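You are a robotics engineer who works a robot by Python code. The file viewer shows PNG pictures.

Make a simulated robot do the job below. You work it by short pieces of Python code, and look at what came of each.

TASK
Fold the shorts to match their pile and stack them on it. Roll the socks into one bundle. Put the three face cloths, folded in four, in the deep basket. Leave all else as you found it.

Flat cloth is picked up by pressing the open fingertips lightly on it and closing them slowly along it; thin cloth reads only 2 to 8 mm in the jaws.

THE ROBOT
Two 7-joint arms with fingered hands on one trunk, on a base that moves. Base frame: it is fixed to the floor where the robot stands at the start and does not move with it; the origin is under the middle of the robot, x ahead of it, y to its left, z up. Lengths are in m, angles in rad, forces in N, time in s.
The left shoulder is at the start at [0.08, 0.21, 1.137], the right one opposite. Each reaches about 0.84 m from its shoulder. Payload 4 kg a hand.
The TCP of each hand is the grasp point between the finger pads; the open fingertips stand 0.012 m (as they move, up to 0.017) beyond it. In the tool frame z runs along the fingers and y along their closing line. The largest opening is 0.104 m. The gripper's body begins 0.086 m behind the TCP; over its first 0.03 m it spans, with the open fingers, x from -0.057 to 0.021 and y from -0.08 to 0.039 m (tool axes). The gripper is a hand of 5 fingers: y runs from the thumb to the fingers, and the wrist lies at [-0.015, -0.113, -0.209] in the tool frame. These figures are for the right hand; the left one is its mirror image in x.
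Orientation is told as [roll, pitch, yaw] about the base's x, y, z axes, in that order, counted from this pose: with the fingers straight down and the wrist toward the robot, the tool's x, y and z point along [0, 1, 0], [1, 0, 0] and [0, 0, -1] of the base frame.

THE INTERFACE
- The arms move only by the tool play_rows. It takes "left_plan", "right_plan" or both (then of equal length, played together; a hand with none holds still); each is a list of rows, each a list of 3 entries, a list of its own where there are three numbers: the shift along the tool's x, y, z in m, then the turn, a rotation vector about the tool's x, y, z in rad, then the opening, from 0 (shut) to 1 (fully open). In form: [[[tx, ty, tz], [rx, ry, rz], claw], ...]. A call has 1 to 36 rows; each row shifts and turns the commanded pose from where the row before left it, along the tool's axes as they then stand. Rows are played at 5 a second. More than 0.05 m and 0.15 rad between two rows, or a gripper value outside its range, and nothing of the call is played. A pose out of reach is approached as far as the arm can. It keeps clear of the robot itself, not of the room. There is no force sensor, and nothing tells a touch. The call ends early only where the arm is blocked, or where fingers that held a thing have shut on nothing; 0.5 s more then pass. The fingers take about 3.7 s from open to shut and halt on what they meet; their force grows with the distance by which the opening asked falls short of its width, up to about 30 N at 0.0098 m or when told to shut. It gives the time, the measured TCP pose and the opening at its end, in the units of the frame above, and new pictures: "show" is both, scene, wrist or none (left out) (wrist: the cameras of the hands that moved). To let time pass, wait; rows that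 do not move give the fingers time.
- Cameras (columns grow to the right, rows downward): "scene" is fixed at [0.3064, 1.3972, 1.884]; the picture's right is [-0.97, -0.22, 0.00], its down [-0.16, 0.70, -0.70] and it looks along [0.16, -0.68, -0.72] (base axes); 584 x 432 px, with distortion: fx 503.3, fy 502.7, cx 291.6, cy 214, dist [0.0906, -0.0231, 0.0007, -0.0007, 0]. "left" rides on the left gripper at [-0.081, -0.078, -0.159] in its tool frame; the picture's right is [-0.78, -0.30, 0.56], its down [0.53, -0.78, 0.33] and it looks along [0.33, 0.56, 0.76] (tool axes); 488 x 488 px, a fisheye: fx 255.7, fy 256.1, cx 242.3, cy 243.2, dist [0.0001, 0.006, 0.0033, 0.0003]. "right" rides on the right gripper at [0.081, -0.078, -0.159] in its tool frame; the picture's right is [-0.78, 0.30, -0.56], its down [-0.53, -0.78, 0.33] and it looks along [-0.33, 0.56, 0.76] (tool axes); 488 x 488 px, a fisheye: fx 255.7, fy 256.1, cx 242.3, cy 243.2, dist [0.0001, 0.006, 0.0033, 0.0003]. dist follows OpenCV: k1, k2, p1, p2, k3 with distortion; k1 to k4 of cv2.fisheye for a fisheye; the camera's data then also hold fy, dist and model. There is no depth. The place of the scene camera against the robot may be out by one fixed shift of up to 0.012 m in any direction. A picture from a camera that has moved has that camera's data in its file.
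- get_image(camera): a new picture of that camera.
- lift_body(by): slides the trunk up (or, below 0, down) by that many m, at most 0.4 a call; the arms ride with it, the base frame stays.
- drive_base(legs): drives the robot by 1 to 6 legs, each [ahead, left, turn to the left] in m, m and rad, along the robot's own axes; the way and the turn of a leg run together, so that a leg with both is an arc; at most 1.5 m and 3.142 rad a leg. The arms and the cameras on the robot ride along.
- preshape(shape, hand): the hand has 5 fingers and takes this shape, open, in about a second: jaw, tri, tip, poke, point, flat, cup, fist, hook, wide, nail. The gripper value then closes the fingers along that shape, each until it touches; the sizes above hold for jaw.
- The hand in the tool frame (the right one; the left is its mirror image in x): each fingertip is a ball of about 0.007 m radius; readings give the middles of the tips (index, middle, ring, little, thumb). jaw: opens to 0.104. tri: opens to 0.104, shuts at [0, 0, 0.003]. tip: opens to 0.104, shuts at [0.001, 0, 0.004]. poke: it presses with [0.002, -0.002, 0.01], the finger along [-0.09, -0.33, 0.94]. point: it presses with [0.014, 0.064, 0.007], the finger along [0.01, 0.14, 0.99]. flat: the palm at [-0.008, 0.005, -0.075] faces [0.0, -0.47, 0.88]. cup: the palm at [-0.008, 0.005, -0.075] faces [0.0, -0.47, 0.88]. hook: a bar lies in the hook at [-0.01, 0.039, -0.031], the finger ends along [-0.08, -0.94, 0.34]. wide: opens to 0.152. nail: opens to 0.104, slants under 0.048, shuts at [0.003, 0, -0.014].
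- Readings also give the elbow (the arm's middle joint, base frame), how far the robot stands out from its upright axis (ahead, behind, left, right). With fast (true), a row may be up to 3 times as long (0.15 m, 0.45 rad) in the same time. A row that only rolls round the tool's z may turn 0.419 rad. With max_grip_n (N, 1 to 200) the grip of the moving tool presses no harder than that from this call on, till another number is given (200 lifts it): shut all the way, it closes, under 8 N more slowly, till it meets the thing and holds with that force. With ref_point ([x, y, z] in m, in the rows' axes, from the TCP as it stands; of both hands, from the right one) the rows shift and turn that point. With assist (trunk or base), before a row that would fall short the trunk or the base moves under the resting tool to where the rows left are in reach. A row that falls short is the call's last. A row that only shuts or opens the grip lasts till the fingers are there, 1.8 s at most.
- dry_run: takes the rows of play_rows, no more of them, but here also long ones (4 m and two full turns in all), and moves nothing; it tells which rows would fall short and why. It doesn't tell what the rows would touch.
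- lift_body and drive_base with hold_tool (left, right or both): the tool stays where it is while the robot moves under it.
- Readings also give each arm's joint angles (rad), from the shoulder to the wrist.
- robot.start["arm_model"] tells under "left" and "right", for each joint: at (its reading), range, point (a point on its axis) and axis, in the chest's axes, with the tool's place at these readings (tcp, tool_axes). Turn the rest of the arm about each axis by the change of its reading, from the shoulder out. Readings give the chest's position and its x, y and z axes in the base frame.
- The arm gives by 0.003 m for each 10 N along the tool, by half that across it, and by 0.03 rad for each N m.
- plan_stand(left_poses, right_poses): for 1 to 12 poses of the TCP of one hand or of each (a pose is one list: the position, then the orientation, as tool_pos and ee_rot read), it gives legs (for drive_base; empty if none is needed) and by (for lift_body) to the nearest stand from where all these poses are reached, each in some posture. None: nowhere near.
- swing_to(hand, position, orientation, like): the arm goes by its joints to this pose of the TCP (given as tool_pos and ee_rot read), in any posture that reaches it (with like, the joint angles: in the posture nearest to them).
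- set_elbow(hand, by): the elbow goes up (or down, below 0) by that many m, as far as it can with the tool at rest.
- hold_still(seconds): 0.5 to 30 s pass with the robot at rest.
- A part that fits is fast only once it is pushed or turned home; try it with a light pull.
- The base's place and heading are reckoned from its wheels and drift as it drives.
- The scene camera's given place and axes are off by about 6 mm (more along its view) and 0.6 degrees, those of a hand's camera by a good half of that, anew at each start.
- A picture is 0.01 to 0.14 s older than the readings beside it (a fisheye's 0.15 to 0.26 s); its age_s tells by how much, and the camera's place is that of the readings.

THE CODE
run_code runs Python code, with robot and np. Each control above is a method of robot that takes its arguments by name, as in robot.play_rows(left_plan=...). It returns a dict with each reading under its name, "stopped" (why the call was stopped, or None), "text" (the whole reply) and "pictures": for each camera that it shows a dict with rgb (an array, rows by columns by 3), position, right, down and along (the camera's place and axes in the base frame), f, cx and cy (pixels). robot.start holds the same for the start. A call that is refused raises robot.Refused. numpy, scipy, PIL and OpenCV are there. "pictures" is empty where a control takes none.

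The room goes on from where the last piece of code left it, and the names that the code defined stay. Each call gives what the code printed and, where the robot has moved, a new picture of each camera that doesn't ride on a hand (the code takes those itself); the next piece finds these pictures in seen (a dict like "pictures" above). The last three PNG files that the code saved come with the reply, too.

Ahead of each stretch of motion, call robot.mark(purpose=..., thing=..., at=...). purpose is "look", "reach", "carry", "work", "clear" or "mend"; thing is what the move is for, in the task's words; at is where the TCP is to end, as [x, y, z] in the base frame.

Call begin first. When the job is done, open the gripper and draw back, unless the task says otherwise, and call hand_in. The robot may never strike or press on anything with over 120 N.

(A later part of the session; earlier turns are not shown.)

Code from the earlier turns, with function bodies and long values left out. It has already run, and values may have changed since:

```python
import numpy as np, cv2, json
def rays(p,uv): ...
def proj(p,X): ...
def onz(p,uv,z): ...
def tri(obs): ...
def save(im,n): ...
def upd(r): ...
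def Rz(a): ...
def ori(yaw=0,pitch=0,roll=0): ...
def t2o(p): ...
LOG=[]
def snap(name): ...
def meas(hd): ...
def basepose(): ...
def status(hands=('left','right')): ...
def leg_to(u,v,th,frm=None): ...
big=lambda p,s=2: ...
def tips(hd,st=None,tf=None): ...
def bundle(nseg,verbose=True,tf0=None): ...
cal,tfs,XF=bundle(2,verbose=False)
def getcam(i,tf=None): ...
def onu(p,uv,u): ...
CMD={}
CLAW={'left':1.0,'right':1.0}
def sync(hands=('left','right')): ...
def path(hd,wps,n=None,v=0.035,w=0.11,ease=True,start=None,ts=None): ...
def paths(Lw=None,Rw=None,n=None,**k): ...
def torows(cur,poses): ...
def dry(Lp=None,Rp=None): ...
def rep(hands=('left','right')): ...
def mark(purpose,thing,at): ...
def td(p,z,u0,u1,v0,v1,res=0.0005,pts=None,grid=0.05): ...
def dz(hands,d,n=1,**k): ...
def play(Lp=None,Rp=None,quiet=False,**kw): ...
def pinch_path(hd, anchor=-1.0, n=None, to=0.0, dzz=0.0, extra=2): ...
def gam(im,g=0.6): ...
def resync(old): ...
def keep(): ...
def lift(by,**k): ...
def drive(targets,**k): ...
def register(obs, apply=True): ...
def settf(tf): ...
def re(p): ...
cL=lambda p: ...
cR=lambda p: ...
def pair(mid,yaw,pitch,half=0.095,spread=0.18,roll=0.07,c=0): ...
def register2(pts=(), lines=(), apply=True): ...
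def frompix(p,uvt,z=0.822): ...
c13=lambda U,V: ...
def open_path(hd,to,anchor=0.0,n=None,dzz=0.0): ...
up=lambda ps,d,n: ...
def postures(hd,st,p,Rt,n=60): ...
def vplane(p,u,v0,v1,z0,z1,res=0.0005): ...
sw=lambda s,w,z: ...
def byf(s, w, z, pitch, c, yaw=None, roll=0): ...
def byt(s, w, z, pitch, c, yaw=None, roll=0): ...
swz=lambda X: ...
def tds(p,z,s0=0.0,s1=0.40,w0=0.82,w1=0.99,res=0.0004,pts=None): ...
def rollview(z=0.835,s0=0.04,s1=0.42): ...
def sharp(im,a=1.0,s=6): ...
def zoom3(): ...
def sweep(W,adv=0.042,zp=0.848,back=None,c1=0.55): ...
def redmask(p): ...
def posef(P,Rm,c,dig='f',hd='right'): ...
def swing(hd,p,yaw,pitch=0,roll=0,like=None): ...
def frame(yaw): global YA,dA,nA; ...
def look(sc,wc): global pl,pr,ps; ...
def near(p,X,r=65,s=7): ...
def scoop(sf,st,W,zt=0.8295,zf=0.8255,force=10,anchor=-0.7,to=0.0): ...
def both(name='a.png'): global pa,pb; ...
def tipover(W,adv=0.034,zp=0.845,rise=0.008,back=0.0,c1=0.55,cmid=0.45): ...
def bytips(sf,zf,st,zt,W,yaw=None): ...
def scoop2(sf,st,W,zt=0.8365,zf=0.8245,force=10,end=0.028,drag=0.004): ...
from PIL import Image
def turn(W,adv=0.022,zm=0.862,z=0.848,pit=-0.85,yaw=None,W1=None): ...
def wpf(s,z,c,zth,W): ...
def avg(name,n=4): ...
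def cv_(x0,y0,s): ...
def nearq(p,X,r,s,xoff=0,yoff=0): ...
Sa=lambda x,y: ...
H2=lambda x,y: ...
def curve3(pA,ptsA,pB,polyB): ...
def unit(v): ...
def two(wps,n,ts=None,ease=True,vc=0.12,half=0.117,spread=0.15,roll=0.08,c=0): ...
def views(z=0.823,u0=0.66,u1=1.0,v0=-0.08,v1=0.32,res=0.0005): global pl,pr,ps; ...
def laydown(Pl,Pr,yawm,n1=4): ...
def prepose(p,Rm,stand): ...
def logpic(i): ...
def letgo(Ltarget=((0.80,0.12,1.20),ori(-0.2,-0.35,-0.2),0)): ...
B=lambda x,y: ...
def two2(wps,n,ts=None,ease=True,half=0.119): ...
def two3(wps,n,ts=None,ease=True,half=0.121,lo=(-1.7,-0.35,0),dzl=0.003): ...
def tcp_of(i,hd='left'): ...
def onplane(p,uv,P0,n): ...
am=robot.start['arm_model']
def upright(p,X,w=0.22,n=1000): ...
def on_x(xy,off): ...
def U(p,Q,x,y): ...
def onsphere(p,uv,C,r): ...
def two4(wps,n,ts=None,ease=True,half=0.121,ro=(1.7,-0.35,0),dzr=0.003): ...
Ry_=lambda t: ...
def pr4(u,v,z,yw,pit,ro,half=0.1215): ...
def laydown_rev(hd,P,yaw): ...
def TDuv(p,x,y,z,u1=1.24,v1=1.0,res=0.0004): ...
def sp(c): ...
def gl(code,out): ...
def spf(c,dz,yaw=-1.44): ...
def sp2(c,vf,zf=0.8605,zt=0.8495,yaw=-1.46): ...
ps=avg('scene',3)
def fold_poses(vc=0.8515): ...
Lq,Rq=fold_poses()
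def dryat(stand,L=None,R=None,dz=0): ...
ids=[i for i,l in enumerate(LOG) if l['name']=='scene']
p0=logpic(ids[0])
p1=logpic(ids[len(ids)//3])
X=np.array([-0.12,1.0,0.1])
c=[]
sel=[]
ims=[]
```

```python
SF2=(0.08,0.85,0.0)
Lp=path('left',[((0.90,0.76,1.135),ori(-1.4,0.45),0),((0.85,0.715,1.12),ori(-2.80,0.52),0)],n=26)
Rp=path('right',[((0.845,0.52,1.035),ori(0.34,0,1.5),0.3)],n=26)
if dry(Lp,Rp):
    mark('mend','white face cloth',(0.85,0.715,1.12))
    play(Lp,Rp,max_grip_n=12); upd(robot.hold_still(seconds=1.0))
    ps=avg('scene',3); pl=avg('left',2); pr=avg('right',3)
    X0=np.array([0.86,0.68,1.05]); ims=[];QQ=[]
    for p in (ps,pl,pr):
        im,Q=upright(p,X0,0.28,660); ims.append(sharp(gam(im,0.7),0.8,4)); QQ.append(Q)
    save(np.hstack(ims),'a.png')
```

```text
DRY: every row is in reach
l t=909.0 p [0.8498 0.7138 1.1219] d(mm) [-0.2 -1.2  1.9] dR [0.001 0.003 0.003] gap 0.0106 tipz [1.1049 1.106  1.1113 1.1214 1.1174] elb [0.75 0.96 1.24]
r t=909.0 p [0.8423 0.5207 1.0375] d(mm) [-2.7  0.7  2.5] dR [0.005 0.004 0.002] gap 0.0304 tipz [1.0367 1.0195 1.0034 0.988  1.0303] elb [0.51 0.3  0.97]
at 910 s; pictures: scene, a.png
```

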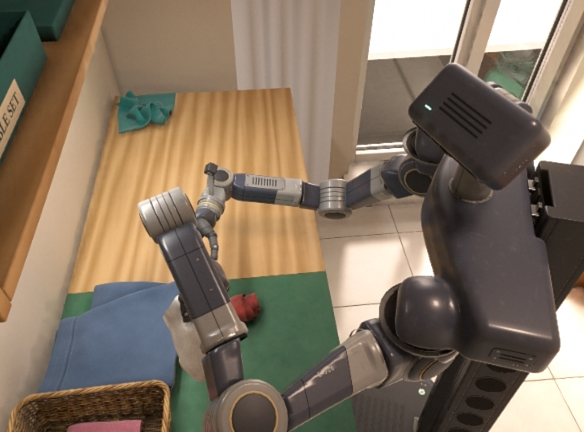

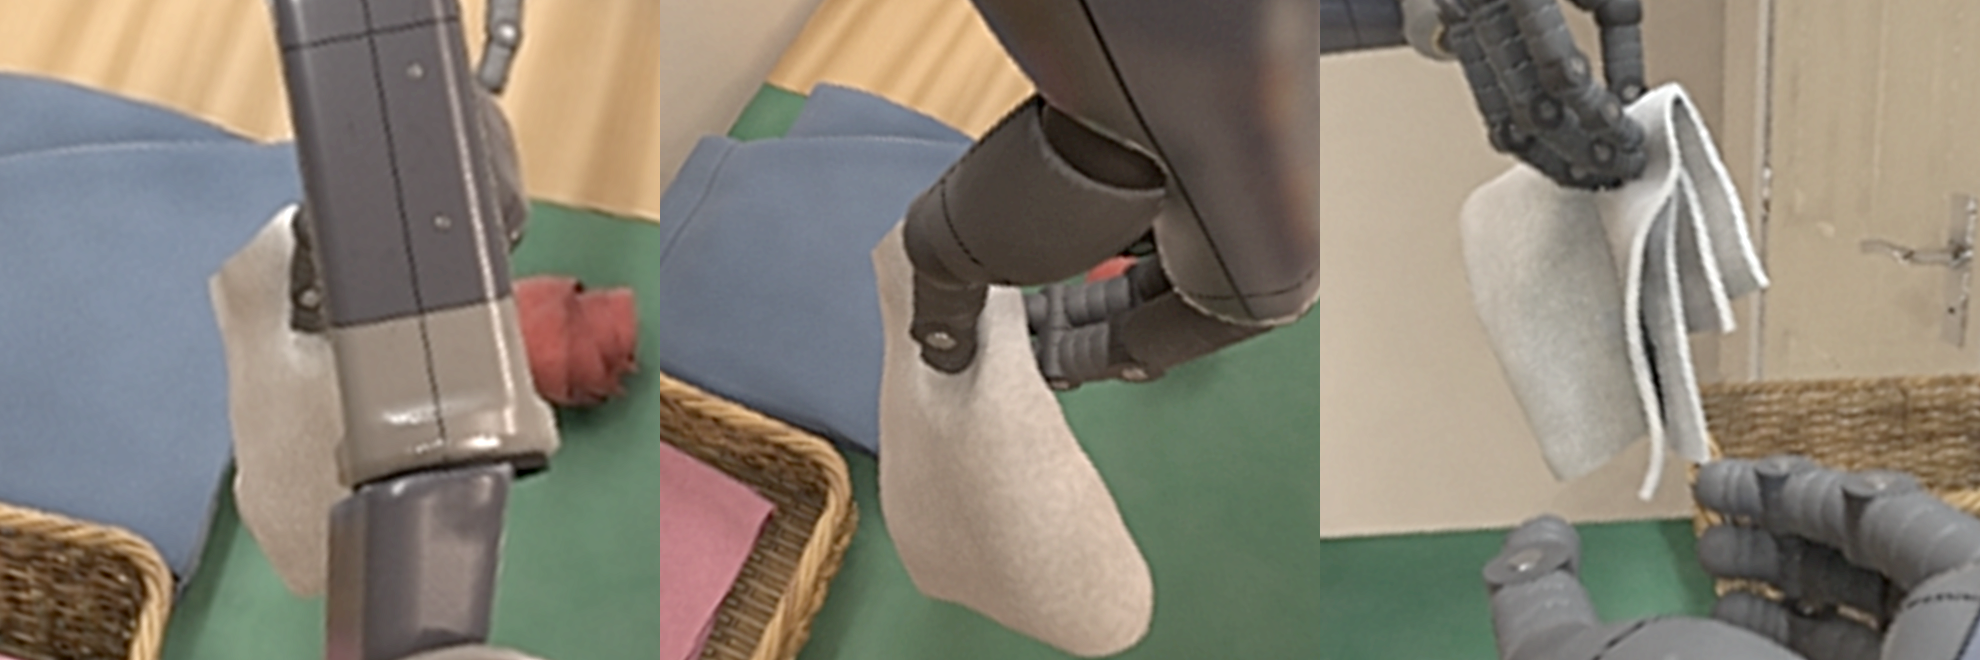

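```python
print('T outer',tri([(ps,U(ps,QQ[0],210,277)),(pl,U(pl,QQ[1],213,253)),(pr,U(pr,QQ[2],448,284))]))
print('T outer lr',tri([(pl,U(pl,QQ[1],213,253)),(pr,U(pr,QQ[2],448,284))]))
print('top',tri([(ps,U(ps,QQ[0],292,205)),(pr,U(pr,QQ[2],355,85))]))
print(pr['position'])
uvF=U(pr,QQ[2],326,498); uvFi=U(pr,QQ[2],385,462); pr1=pr
d=rays(pr,uvF)[0]
for t in np.arange(0.22,0.36,0.02): X=pr['position']+t*d; print(round(t,2),X.round(3),np.linalg.norm(X-CMD['left'][0]).round(3))
im,Q=upright(pr,(0.86,0.665,1.04),0.2,1000); save(sharp(gam(im,0.8),0.8,5),'a.png')
```

```text
T outer (array([0.912 , 0.6766, 1.0701]), [0.0015, 0.0029, 0.0023])
T outer lr (array([0.9116, 0.6753, 1.0706]), [0.0024, 0.0024])
top (array([0.872 , 0.6924, 1.1506]), [0.0002, 0.0002])
[0.8214 0.3538 1.1259]
0.22 [0.844 0.552 1.033] 0.185
0.24 [0.846 0.57  1.025] 0.174
0.26 [0.848 0.588 1.016] 0.164
0.28 [0.85  0.606 1.008] 0.156
0.3 [0.852 0.624 0.999] 0.151
0.32 [0.854 0.642 0.991] 0.148
0.34 [0.856 0.66  0.982] 0.148
at 910 s; pictures: a.png
```

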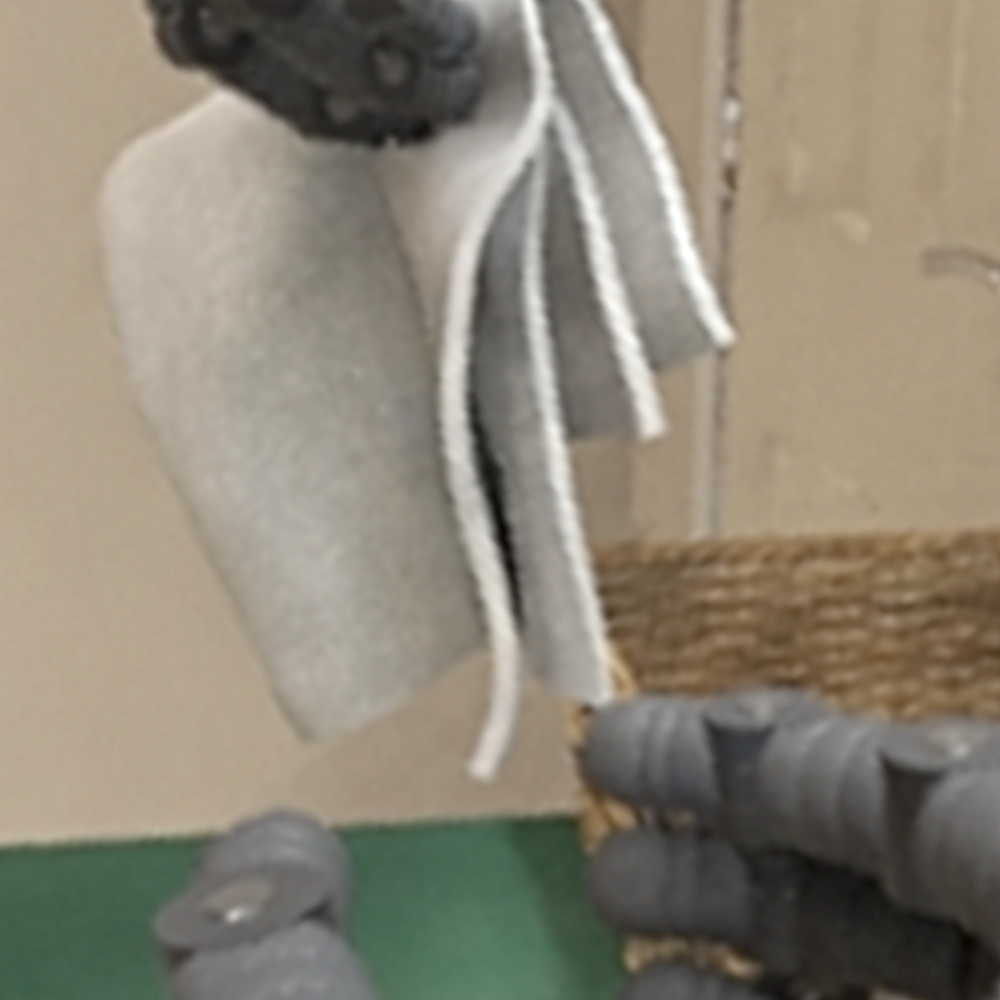

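```python
L0=meas('left')[0].copy()
Lp=path('left',[((0.85,0.715,1.175),None,0)],n=8)
Rp=path('right',[((0.855,0.585,1.04),ori(0.25,0,1.62),0.28)],n=8)
if dry(Lp,Rp):
    mark('mend','white face cloth',(0.855,0.585,1.04))
    play(Lp,Rp); upd(robot.hold_still(seconds=0.5))
    pr=avg('right',3); dL=meas('left')[0]-L0
    im,Q=upright(pr,(0.86,0.665,1.06),0.2,1000); save(sharp(gam(im,0.8),0.8,5),'a.png')
    print(dL,pr['position'])
```

```text
DRY: left hand would fall short: row 3, 4, 5, 6, 7 (row 3: the arm would meet the robot's body; short by 0.009 m and 0.0 rad; the last pose is in reach with the trunk moved by 0.05 m; with assist the robot looks for a place from which the rows are in reach)
at 910 s; pictures: scene
```

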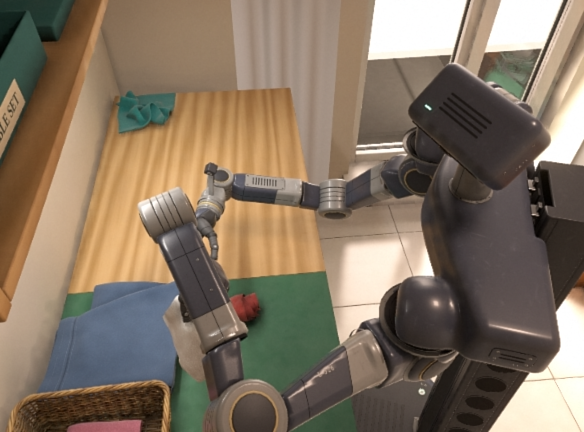

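```python
Rp=path('right',[((0.855,0.588,0.992),ori(0.2,0,1.62),0.26)],n=8)
if dry(None,Rp):
    mark('mend','white face cloth',(0.855,0.588,0.992))
    play(None,Rp); upd(robot.hold_still(seconds=0.5))
    pr=avg('right',3)
    im,Q=upright(pr,(0.86,0.66,1.02),0.16,1000); save(sharp(gam(im,0.8),0.8,5),'a.png')
    print(pr['position'])
```

```text
DRY: every row is in reach
r t=912.2 p [0.852  0.5887 0.9944] d(mm) [-3.   0.7  2.4] dR [ 0.002 -0.005  0.004] gap 0.0274 tipz [0.994  0.9761 0.9607 0.9441 0.9872] elb [0.48 0.34 0.94]
[0.8097 0.4172 1.0643]
at 913 s; pictures: scene, a.png
```

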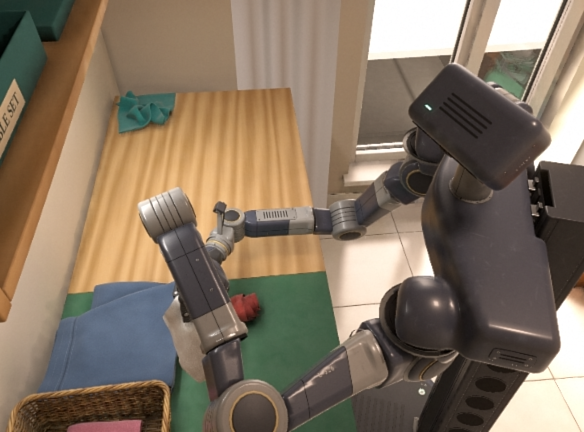

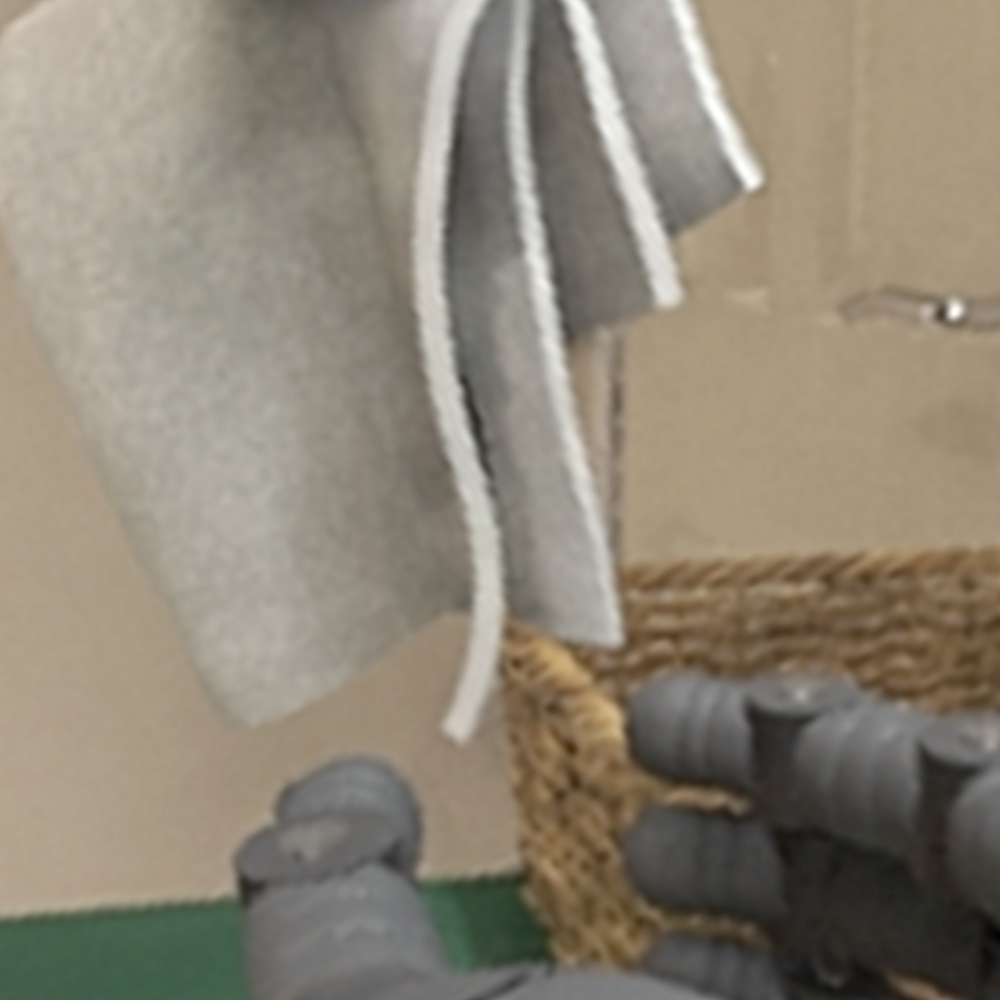

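```python
im1,Q1=upright(pr1,(0.86,0.665,1.04),0.2,1000)
for nm,a,b in(('Fo',(480,778),(453,738)),('Fi',(603,700),(615,643)),('Ti',(655,436),(672,303)),('To',(728,341),(756,185)),('closed',(315,738),(250,722))):
    print(nm,tri([(pr1,U(pr1,Q1,*a)),(pr,U(pr,Q,*b))]))
curve3(pr1,[U(pr1,Q1,x,y) for x,y in[(508,690),(505,620),(470,500),(452,380)]],pr,[U(pr,Q,x,y) for x,y in[(453,738),(480,670),(490,590),(480,510),(445,390),(430,280),(435,130)]])
print(tips('right').round(3))
```

```text
Fo (array([0.8565, 0.6796, 0.9735]), [0.001, 0.001])
Fi (array([0.8845, 0.6784, 0.9902]), [0.0003, 0.0003])
Ti (array([0.8932, 0.6749, 1.0501]), [0.0003, 0.0003])
To (array([0.9077, 0.6745, 1.0697]), [0.0005, 0.0005])
closed (array([0.8219, 0.7235, 0.9652]), [0.0001, 0.0001])
[0.8692 0.723  0.9756] 0.0 27
[0.8651 0.6977 1.0029] 0.0001 61
[0.8565 0.6889 1.0336] 0.0 114
[0.851  0.6698 1.0637] 0.0001 170
[[0.872 0.596 1.001]
 [0.872 0.598 0.983]
 [0.872 0.594 0.968]
 [0.877 0.584 0.951]
 [0.83  0.587 0.994]]
at 913 s; pictures: none, as the robot has not moved
```

```python
def atv(p,uv,v):
    d=rays(p,uv)[0]; return p['position']+d*(v-p['position'][1])/d[1]
G=atv(pr,U(pr,Q,552,610),0.679); print(G, atv(pr,U(pr,Q,505,610),0.679), atv(pr,U(pr,Q,605,610),0.679))
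Rg=ori(0.1,0,1.62); off=np.array([-0.003,0.0007,0.0024])
a=posef(G+[-0.001,-0.014,0]-off,Rg,0.22); b=posef(G+[0.001,0.0,0]-off,Rg,0.22); print(a[0],b[0])
Rp=path('right',[a],n=7)
if dry(None,Rp):
    play(None,Rp); upd(robot.hold_still(seconds=0.5)); pr2=pr; Q2=Q
    pr=avg('right',3)
    im,Q=upright(pr,(0.865,0.68,1.0),0.12,1000); save(sharp(gam(im,0.8),0.8,5),'a.png'); print(tips('right').round(4))
```

```text
[0.8733 0.679  0.9965] [0.8648 0.679  0.997 ] [0.8829 0.679  0.996 ]
[0.8573 0.6588 0.9879] [0.8593 0.6728 0.9879]
DRY: every row is in reach
r t=914.5 p [0.8538 0.6598 0.9908] d(mm) [-3.5  1.   2.9] dR [ 0.007 -0.001  0.008] gap 0.0234 tipz [0.9903 0.9732 0.9569 0.94   0.9844] elb [0.47 0.37 0.92]
[[0.8732 0.6653 0.9974]
 [0.8727 0.6662 0.9803]
 [0.8735 0.6636 0.964 ]
 [0.8769 0.6529 0.9471]
 [0.8351 0.6612 0.9915]]
at 915 s; pictures: scene, a.png
```

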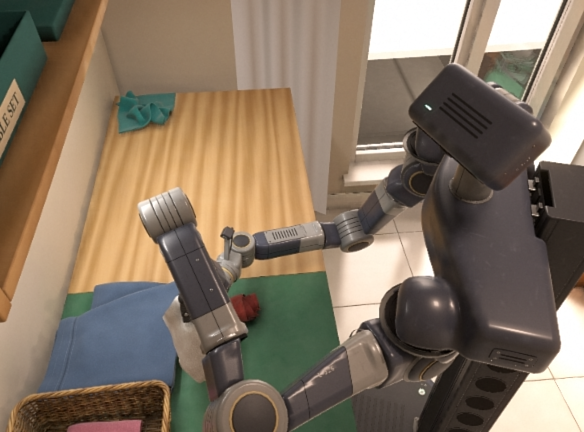

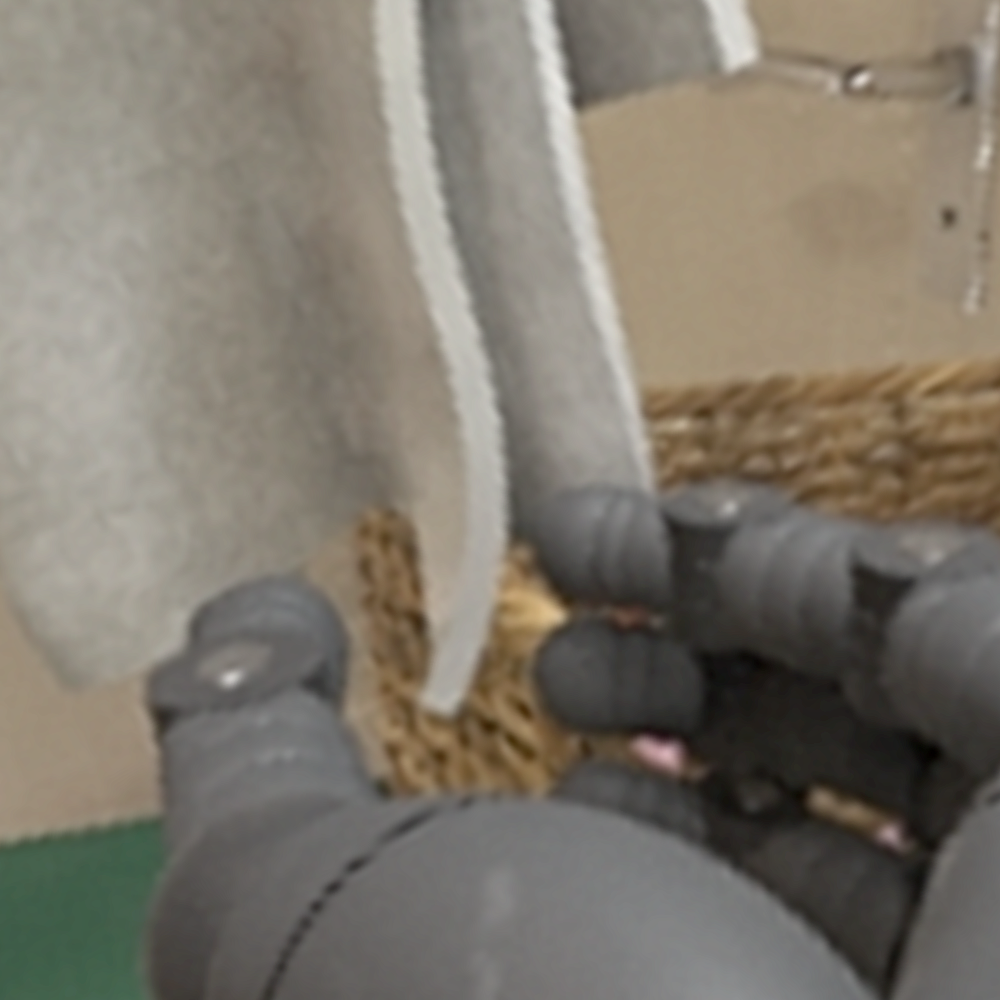

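```python
print(tri([(pr1,U(pr1,Q1,480,778)),(pr2,U(pr2,Q2,453,738)),(pr,U(pr,Q,440,712))]))
print(tri([(pr2,U(pr2,Q2,453,738)),(pr,U(pr,Q,440,712))]),tri([(pr1,U(pr1,Q1,480,778)),(pr,U(pr,Q,440,712))]))
print('Ti',tri([(pr1,U(pr1,Q1,655,436)),(pr2,U(pr2,Q2,672,303)),(pr,U(pr,Q,742,66))]))
curve3(pr,[U(pr,Q,x,y) for x,y in[(470,630),(485,520),(475,400),(440,280),(405,100)]],pr1,[U(pr1,Q1,x,y) for x,y in[(480,778),(500,720),(508,690),(505,620),(470,500),(452,380)]])
print('bottom edge',tri([(pr2,U(pr2,Q2,455,612)),(pr,U(pr,Q,385,507))]))
```

```text
(array([0.8563, 0.678 , 0.9743]), [0.001, 0.001, 0.0003])
(array([0.8546, 0.6728, 0.9767]), [0.0003, 0.0003]) (array([0.8575, 0.6809, 0.9728]), [0.0004, 0.0004])
Ti (array([0.8934, 0.676 , 1.05  ]), [0.0005, 0.0002, 0.0003])
[0.861  0.6797 0.9839] 0.0001 24
[0.8636 0.6814 0.9972] 0.0001 54
[0.8621 0.6805 1.0124] 0.0001 86
[0.8582 0.6814 1.0267] 0.0 119
[0.854  0.6804 1.0471] 0.0001 165
bottom edge (array([0.8652, 0.7303, 0.9843]), [0.0004, 0.0004])
at 915 s; pictures: none, as the robot has not moved
```

```python
p=CMD['right'][0]
Rp=path('right',[(p+[0.002,0.035,0.001],None,0.22)],n=6)
mark('mend','white face cloth',Rp[-1][0]); play(None,Rp)
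play(None,pinch_path('right',0.4,extra=3),max_grip_n=12)
pr=avg('right',3)
im,Q=upright(pr,(0.865,0.69,1.0),0.14,1000); save(sharp(gam(im,0.8),0.8,5),'a.png')
```

```text
r t=916.5 p [0.8553 0.6946 0.9924] d(mm) [-4.   0.8  3.5] dR [ 0.007 -0.001  0.008] gap 0.0234 tipz [0.9919 0.9748 0.9585 0.9416 0.986 ] elb [0.48 0.38 0.92]
r t=919.6 p [0.8584 0.6951 0.9918] d(mm) [-4.4  0.9  2.9] dR [ 0.007 -0.001  0.008] gap 0.005 tipz [0.9917 0.9737 0.9581 0.9405 0.9852] elb [0.48 0.38 0.93]
at 920 s; pictures: scene, a.png
```

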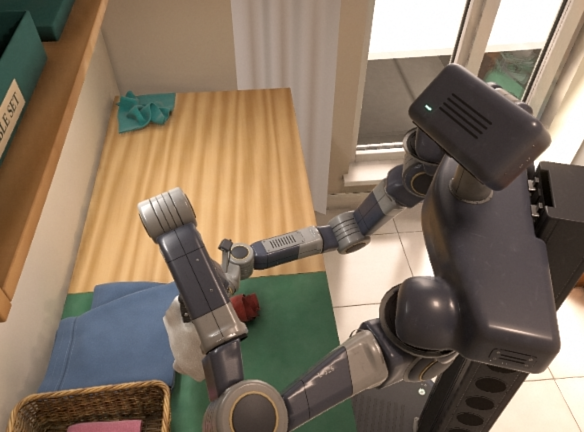

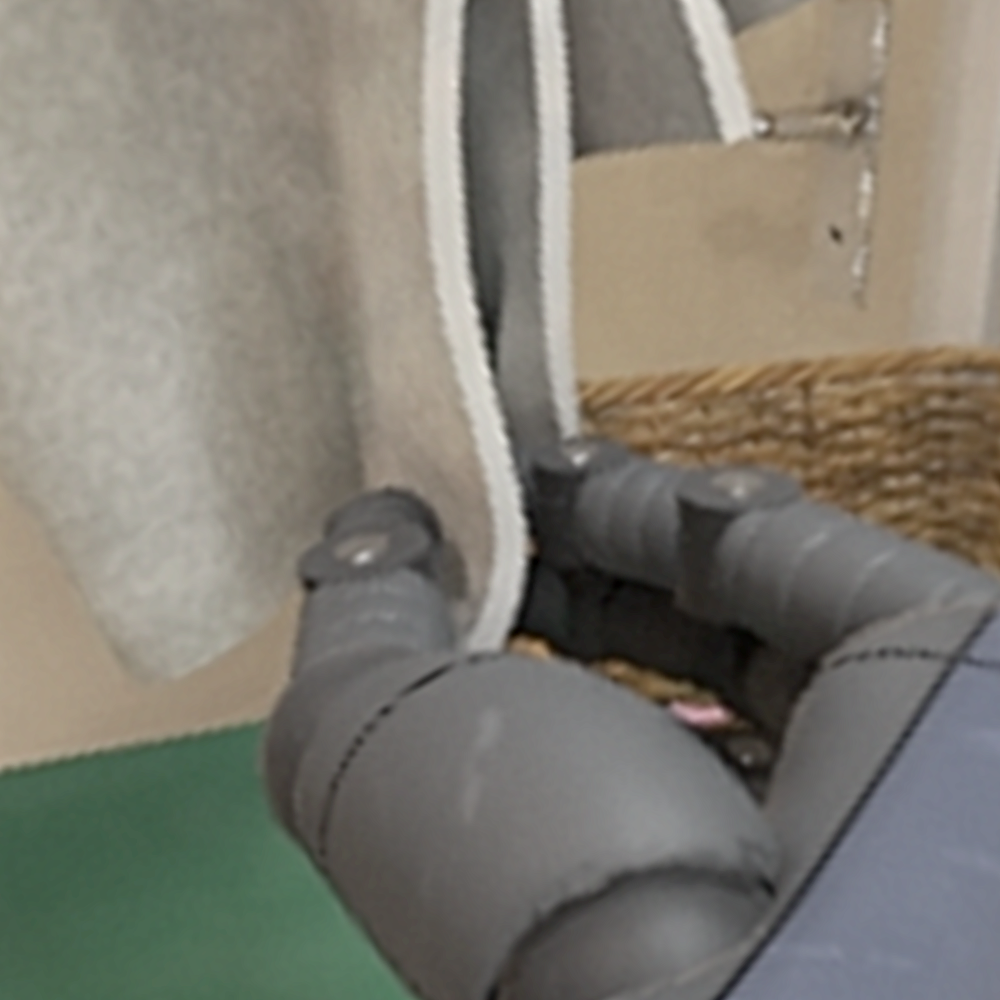

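```python
def body(x,y,z,yaw,pitch=0,roll=0,c=None):
    b=basepose(); q=Rz(b[2])@np.array([x,y,0])+[b[0],b[1],z]; return (q,ori(yaw+b[2],pitch,roll),c)
Lp=path('left',[body(0.53,0.075,1.135,-1.1,0.0,0,0)],n=18)
Rp=path('right',[body(0.53,-0.045,1.10,0.25,-0.1,0.8,0)],n=18)
print([round(float(np.linalg.norm(a[0]-b[0])),3) for a,b in zip(Lp,Rp)], Lp[-1][0],Rp[-1][0])
if dry(Lp,Rp):
    mark('mend','white face cloth',Rp[-1][0]); play(Lp,Rp)
    ps=snap('scene'); pr=snap('right'); pl=snap('left')
    Image.fromarray(np.hstack([pl['rgb'],pr['rgb']])).resize((1952,976),Image.LANCZOS).save('b.png')
    save(near(ps,Rp[-1][0],70,7),'a.png')
```

```text
[0.133, 0.13, 0.126, 0.122, 0.117, 0.114, 0.111, 0.109, 0.108, 0.107, 0.108, 0.11, 0.112, 0.115, 0.119, 0.122, 0.124, 0.125] [0.8647 0.5582 1.135 ] [0.8253 0.4449 1.1   ]
DRY: every row is in reach
l t=924.4 p [0.8643 0.5578 1.1355] d(mm) [-0.4 -0.4  0.5] dR [0.002 0.003 0.002] gap 0.0076 tipz [1.1235 1.1231 1.1276 1.1407 1.1273] elb [0.76 0.94 1.24]
r t=924.4 p [0.8224 0.4455 1.1017] d(mm) [-2.9  0.6  1.7] dR [0.012 0.001 0.006] gap 0.004 tipz [1.0971 1.085  1.0752 1.0721 1.0932] elb [0.47 0.22 1.02]
at 925 s; pictures: scene, b.png, a.png
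```

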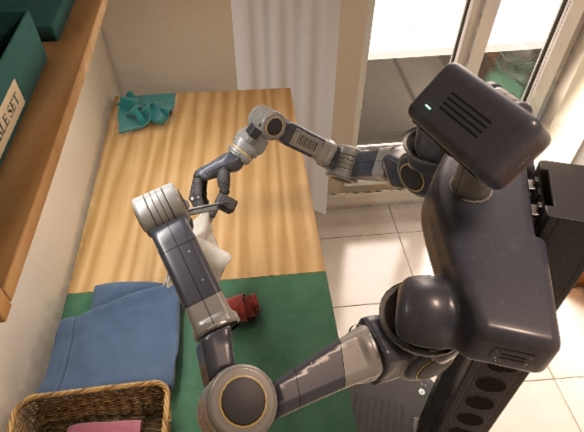

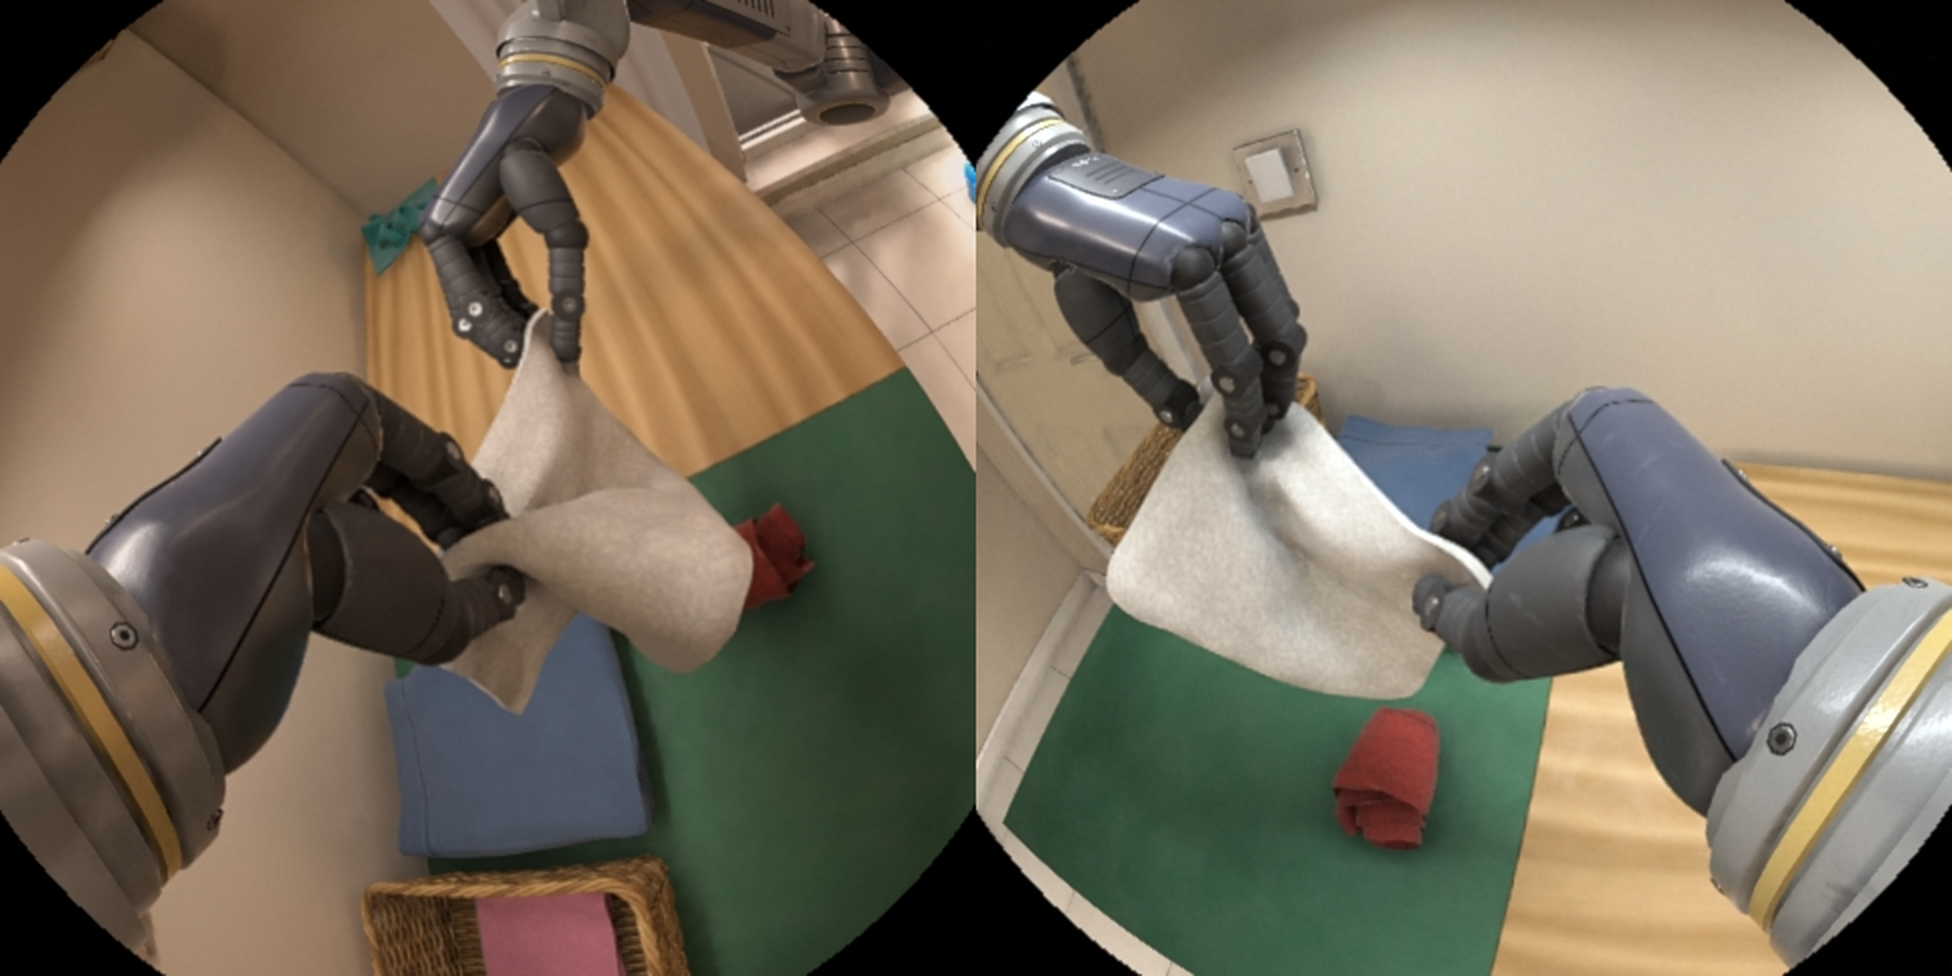

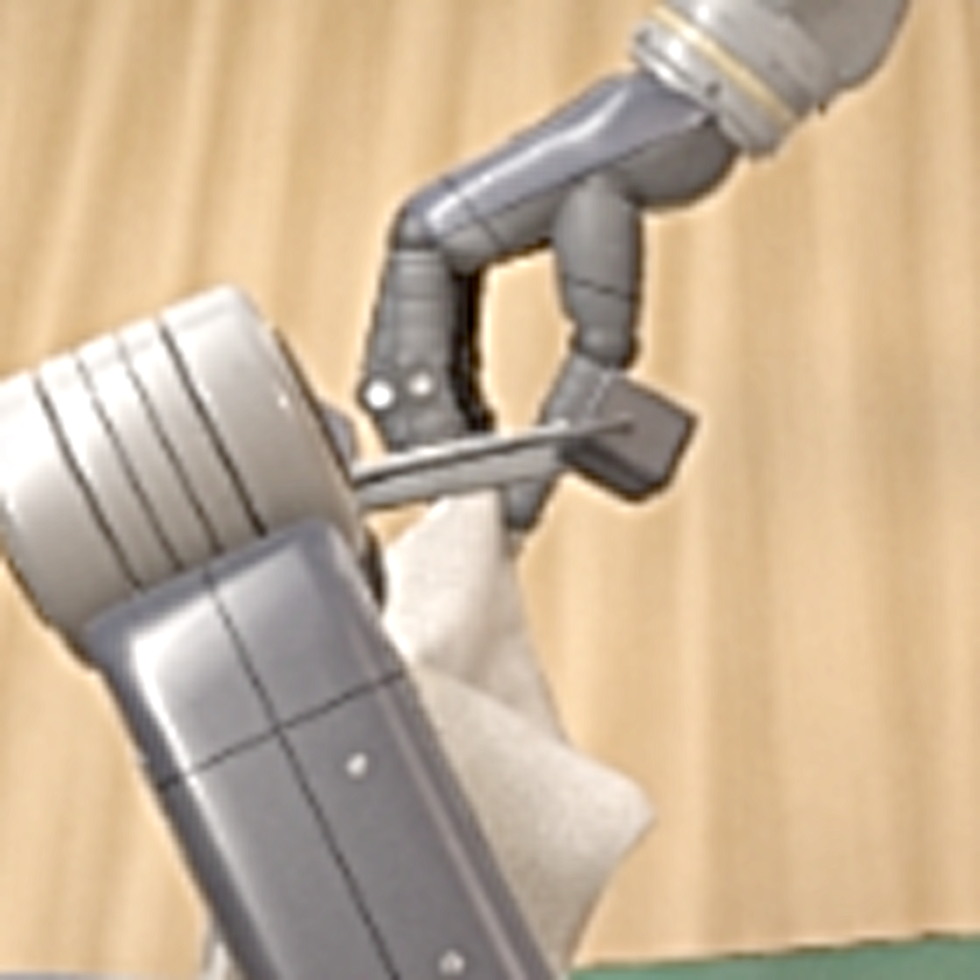

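```python
mark('carry','white face cloth',(0.61,0.805,1.10))
drive([SF2]); status()
ps=avg('scene',2); pr=snap('right'); pl=snap('left')
Image.fromarray(np.hstack([pl['rgb'],pr['rgb']])).resize((1952,976),Image.LANCZOS).save('b.png')
print(XF)
```

```text
t 927.6 stopped None base [ 0.0856  0.8488 -0.0089  1.1852]
  left [0.6142 0.9203 1.1356] rpy [-0.004  0.002 -1.103] gap 0.0069 elbow [0.4  1.25 1.24] q [ 0.62  1.77 -1.22  1.37  1.88 -1.33 -0.28]
  right [0.6111 0.8005 1.102 ] rpy [ 0.805 -0.103  0.248] gap 0.004 elbow [0.35 0.47 1.02] q [ 0.65  1.04 -0.82  1.71  1.31 -1.26  0.68]
{'crotch': array([0.8759, 0.1455, 0.8268]), 'seam': array([ 0.875 , -0.0831,  0.8292]), 'wn': array([ 0.6775, -0.1435,  0.8323]), 'wf': array([ 1.0656, -0.1441,  0.8393]), 'hno': array([0.5636, 0.3316, 0.8266]), 'hni': array([0.8439, 0.3318, 0.8244]), 'hfi': array([0.9118, 0.3318, 0.8252]), 'hfo': array([1.1887, 0.3318, 0.8307]), 'matn': array([0.5478, 0.4169, 0.8191]), 'matf': array([1.2056, 0.4179, 0.8196]), 'gc': array([ 1.1628, -0.242 ,  0.8277]), 's1': array([0.902 , 0.5166, 0.8228]), 's2': array([0.6846, 0.5251, 0.8226]), 's3': array([0.7162, 0.5582, 0.8196]), 'wc': array([ 0.8059, -0.2455,  0.825 ]), 'tile': array([ 0.4141, -0.0004,  0.    ]), 'tc': array([ 0.547, -0.478,  0.82 ])}
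at 928 s; pictures: scene, b.png
```

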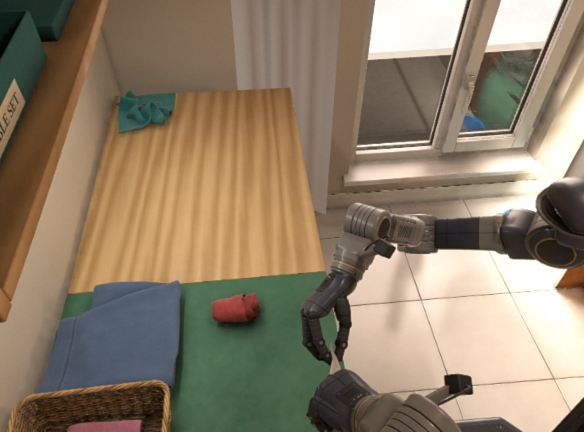

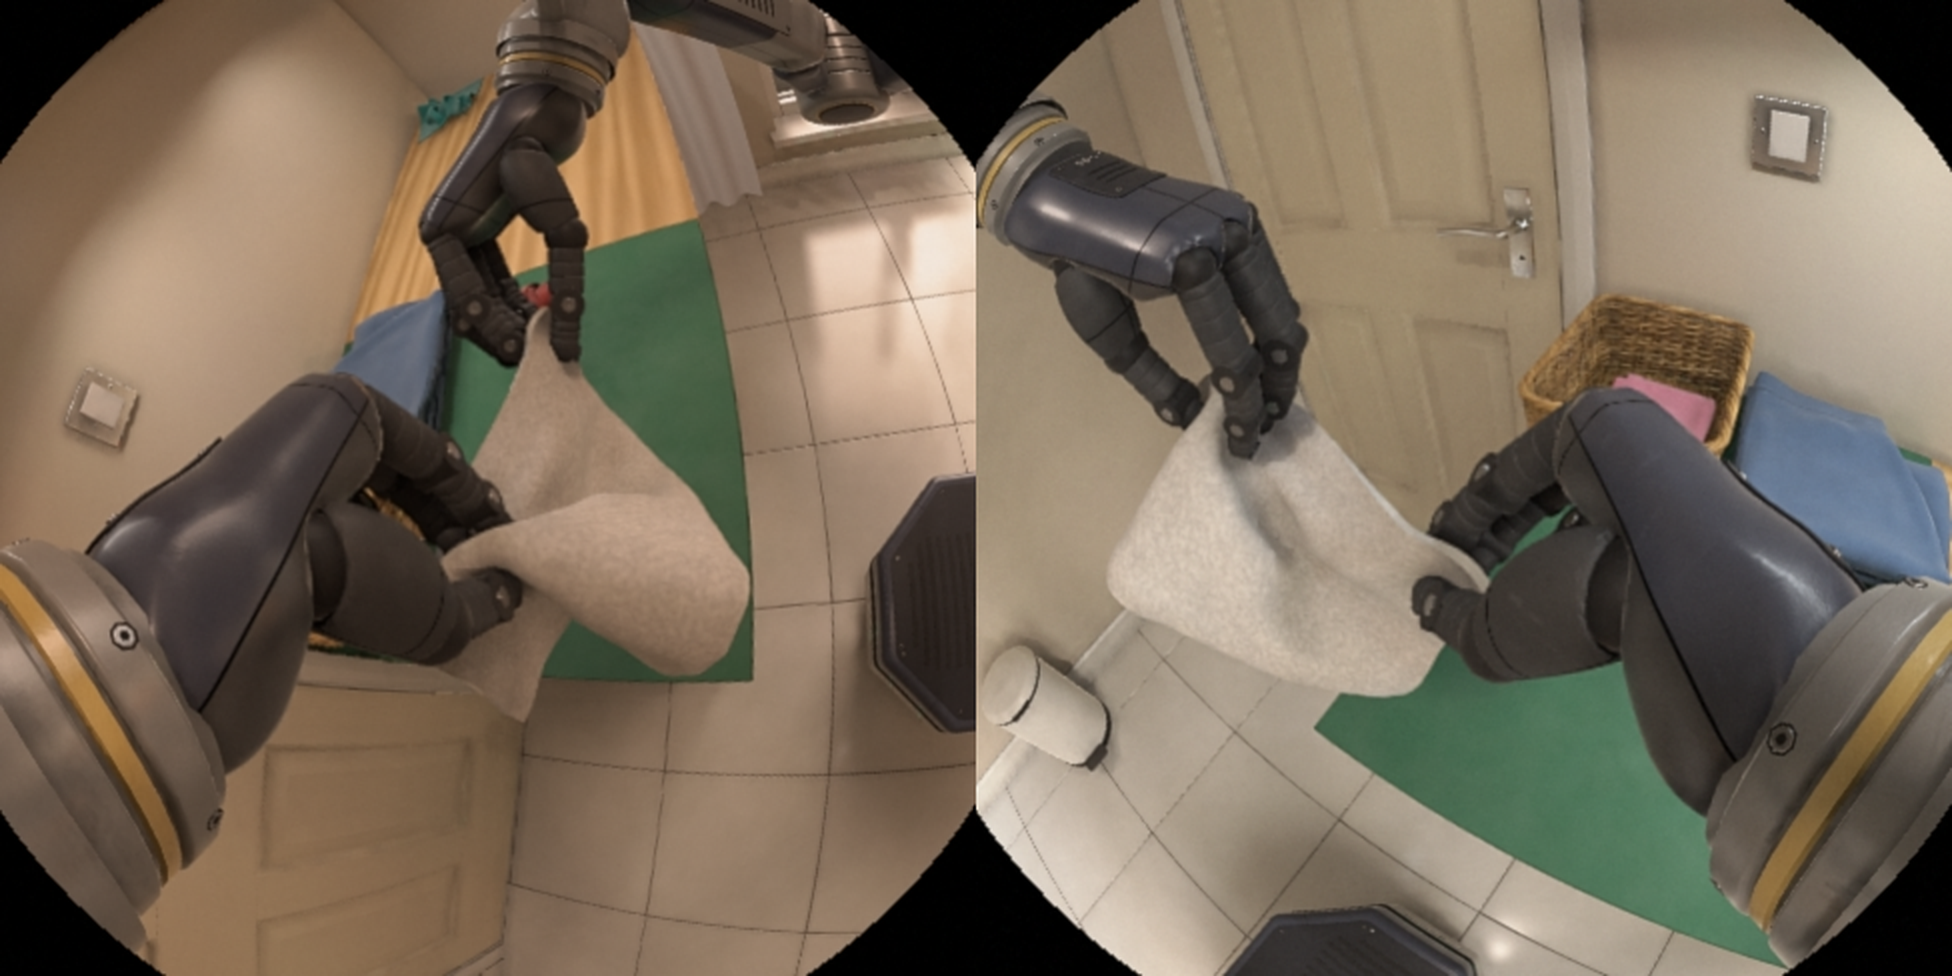

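```python
MC=np.array([0.548,0.967,0.82])
print(onz(pl,H2(753,681),0.82),onz(pr,H2(1314-976,728),0.82),onz(pl,H2(697,219),0.82))
register2(pts=[(pl,H2(753,681),MC),(pr,H2(1314-976,728),MC),(pl,H2(697,219),XF['matn'])],lines=[(pr,H2(1765-976,960),0,0.548,0.82),(pl,H2(744,450),0,0.548,0.82)])
pl=re(pl); pr=re(pr); print(onz(pl,H2(753,681),0.82),onz(pr,H2(1314-976,728),0.82),onz(pl,H2(697,219),0.82)); status()
pR,RR=CMD['right']; pL,RL=CMD['left']
Lp=[(pL+[0.001*i,0.002*i,0.002*i],RL,0.1+0.05*i) for i in range(1,7)]; Rp=[(pR+[0.002*i,0.001*i,0.005*i],RR,0) for i in range(1,7)]
Lp+=path('left',[((0.635,1.02,1.15),ori(-0.6,-0.2,-0.5),0.42),((0.63,1.07,1.02),ori(-0.15,-0.05,-1.2),0.4)],n=14,start=Lp[-1],ts=[0.4,1])
Rp+=path('right',[((0.645,0.82,1.21),ori(0.2,-0.35,0.2),0)],n=14,start=Rp[-1])
if dry(Lp,Rp):
    mark('reach','white face cloth',(0.63,1.07,1.02)); play(Lp,Rp); upd(robot.hold_still(seconds=1.5))
    ps=avg('scene',2); pr=avg('right',2); pl=avg('left',2)
    Image.fromarray(np.hstack([pl['rgb'],pr['rgb']])).resize((1952,976),Image.LANCZOS).save('b.png')
    save(near(ps,(0.645,0.82,1.0),80,6),'a.png')
```

```text
[[0.5456 0.9629 0.82  ]] [[0.5464 0.9603 0.82  ]] [[0.5497 0.4076 0.82  ]]
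reg [ 0.0014 -0.0065  0.0017] res [ 0.  -0.9 -0.6  0.   1.5  0.8 -0.2 -0.5]
[[0.548  0.9686 0.82  ]] [[0.5488 0.966  0.82  ]] [[0.5511 0.4133 0.82  ]]
t 927.6 stopped None base [ 0.0878  0.8553 -0.0106  1.1852]
  left [0.6165 0.9259 1.1356] rpy [-0.004  0.002 -1.105] gap 0.0069 elbow [0.4  1.25 1.24] q [ 0.62  1.77 -1.22  1.37  1.88 -1.33 -0.28]
  right [0.6132 0.8061 1.102 ] rpy [ 0.805 -0.103  0.246] gap 0.004 elbow [0.35 0.48 1.02] q [ 0.65  1.04 -0.82  1.71  1.31 -1.26  0.68]
DRY: every row is in reach
Traceback (most recent call last):
  File "code330", line 10, in <module>
    mark('reach','white face cloth',(0.63,1.07,1.02)); play(Lp,Rp); upd(robot.hold_still(seconds=1.5))
                                                       ~~~~^^^^^^^
  File "code18", line 8, in play
    assert len(ps)==n and mx<=(0.15 if kw.get('fast') else 0.05) and mr<=(0.45 if kw.get('fast') else 0.15),(hd,len(ps),n,mx,mr)
           ^^^^^^^^^^^^^^^^^^^^^^^^^^^^^^^^^^^^^^^^^^^^^^^^^^^^^^^^^^^^^^^^^^^^^^^^^^^^^^^^^^^^^^^^^^^^^^^^
AssertionError: ('left', 20, 20, np.float64(0.02694294200246063), np.float64(0.15594732124394414))
at 928 s; pictures: scene
```

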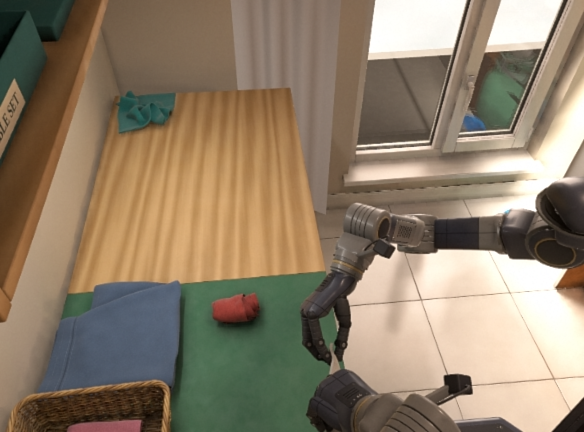

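```python
Lp=Lp[:6]; Rp=Rp[:6]
Lp+=path('left',[((0.635,1.02,1.15),ori(-0.6,-0.2,-0.5),0.42),((0.63,1.07,1.02),ori(-0.15,-0.05,-1.2),0.4)],n=16,start=Lp[-1],ts=[0.45,1])
Rp+=path('right',[((0.645,0.82,1.21),ori(0.2,-0.35,0.2),0)],n=16,start=Rp[-1])
def look3(X=None,w=0.45,n=660):
    global ps,pl,pr,QQ
    ps=avg('scene',2); pr=avg('right',2); pl=avg('left',2)
    Image.fromarray(np.hstack([pl['rgb'],pr['rgb']])).resize((1952,976),Image.LANCZOS).save('b.png')
    if X is not None:
        ims=[];QQ=[]
        for p in (ps,pl,pr):
            im,Q=upright(p,X,w,n); ims.append(sharp(gam(im,0.75),0.8,3)); QQ.append(Q)
        save(np.hstack(ims),'a.png')
if dry(Lp,Rp):
    mark('reach','white face cloth',(0.63,1.07,1.02)); play(Lp,Rp); upd(robot.hold_still(seconds=1.5))
    look3((0.645,0.82,1.02))
```

```text
DRY: every row is in reach
l t=933.9 p [0.6296 1.0686 1.0206] d(mm) [-0.4 -1.4  0.6] dR [0.001 0.001 0.003] gap 0.0413 tipz [1.0187 1.0027 0.9882 0.9798 1.0114] elb [0.25 1.3  1.02]
r t=933.9 p [0.6427 0.8194 1.2113] d(mm) [-2.3 -0.6  1.3] dR [0.012 0.003 0.004] gap 0.004 tipz [1.2048 1.2024 1.1999 1.2091 1.2006] elb [0.42 0.49 1.18]
at 936 s; pictures: scene, b.png, a.png
```

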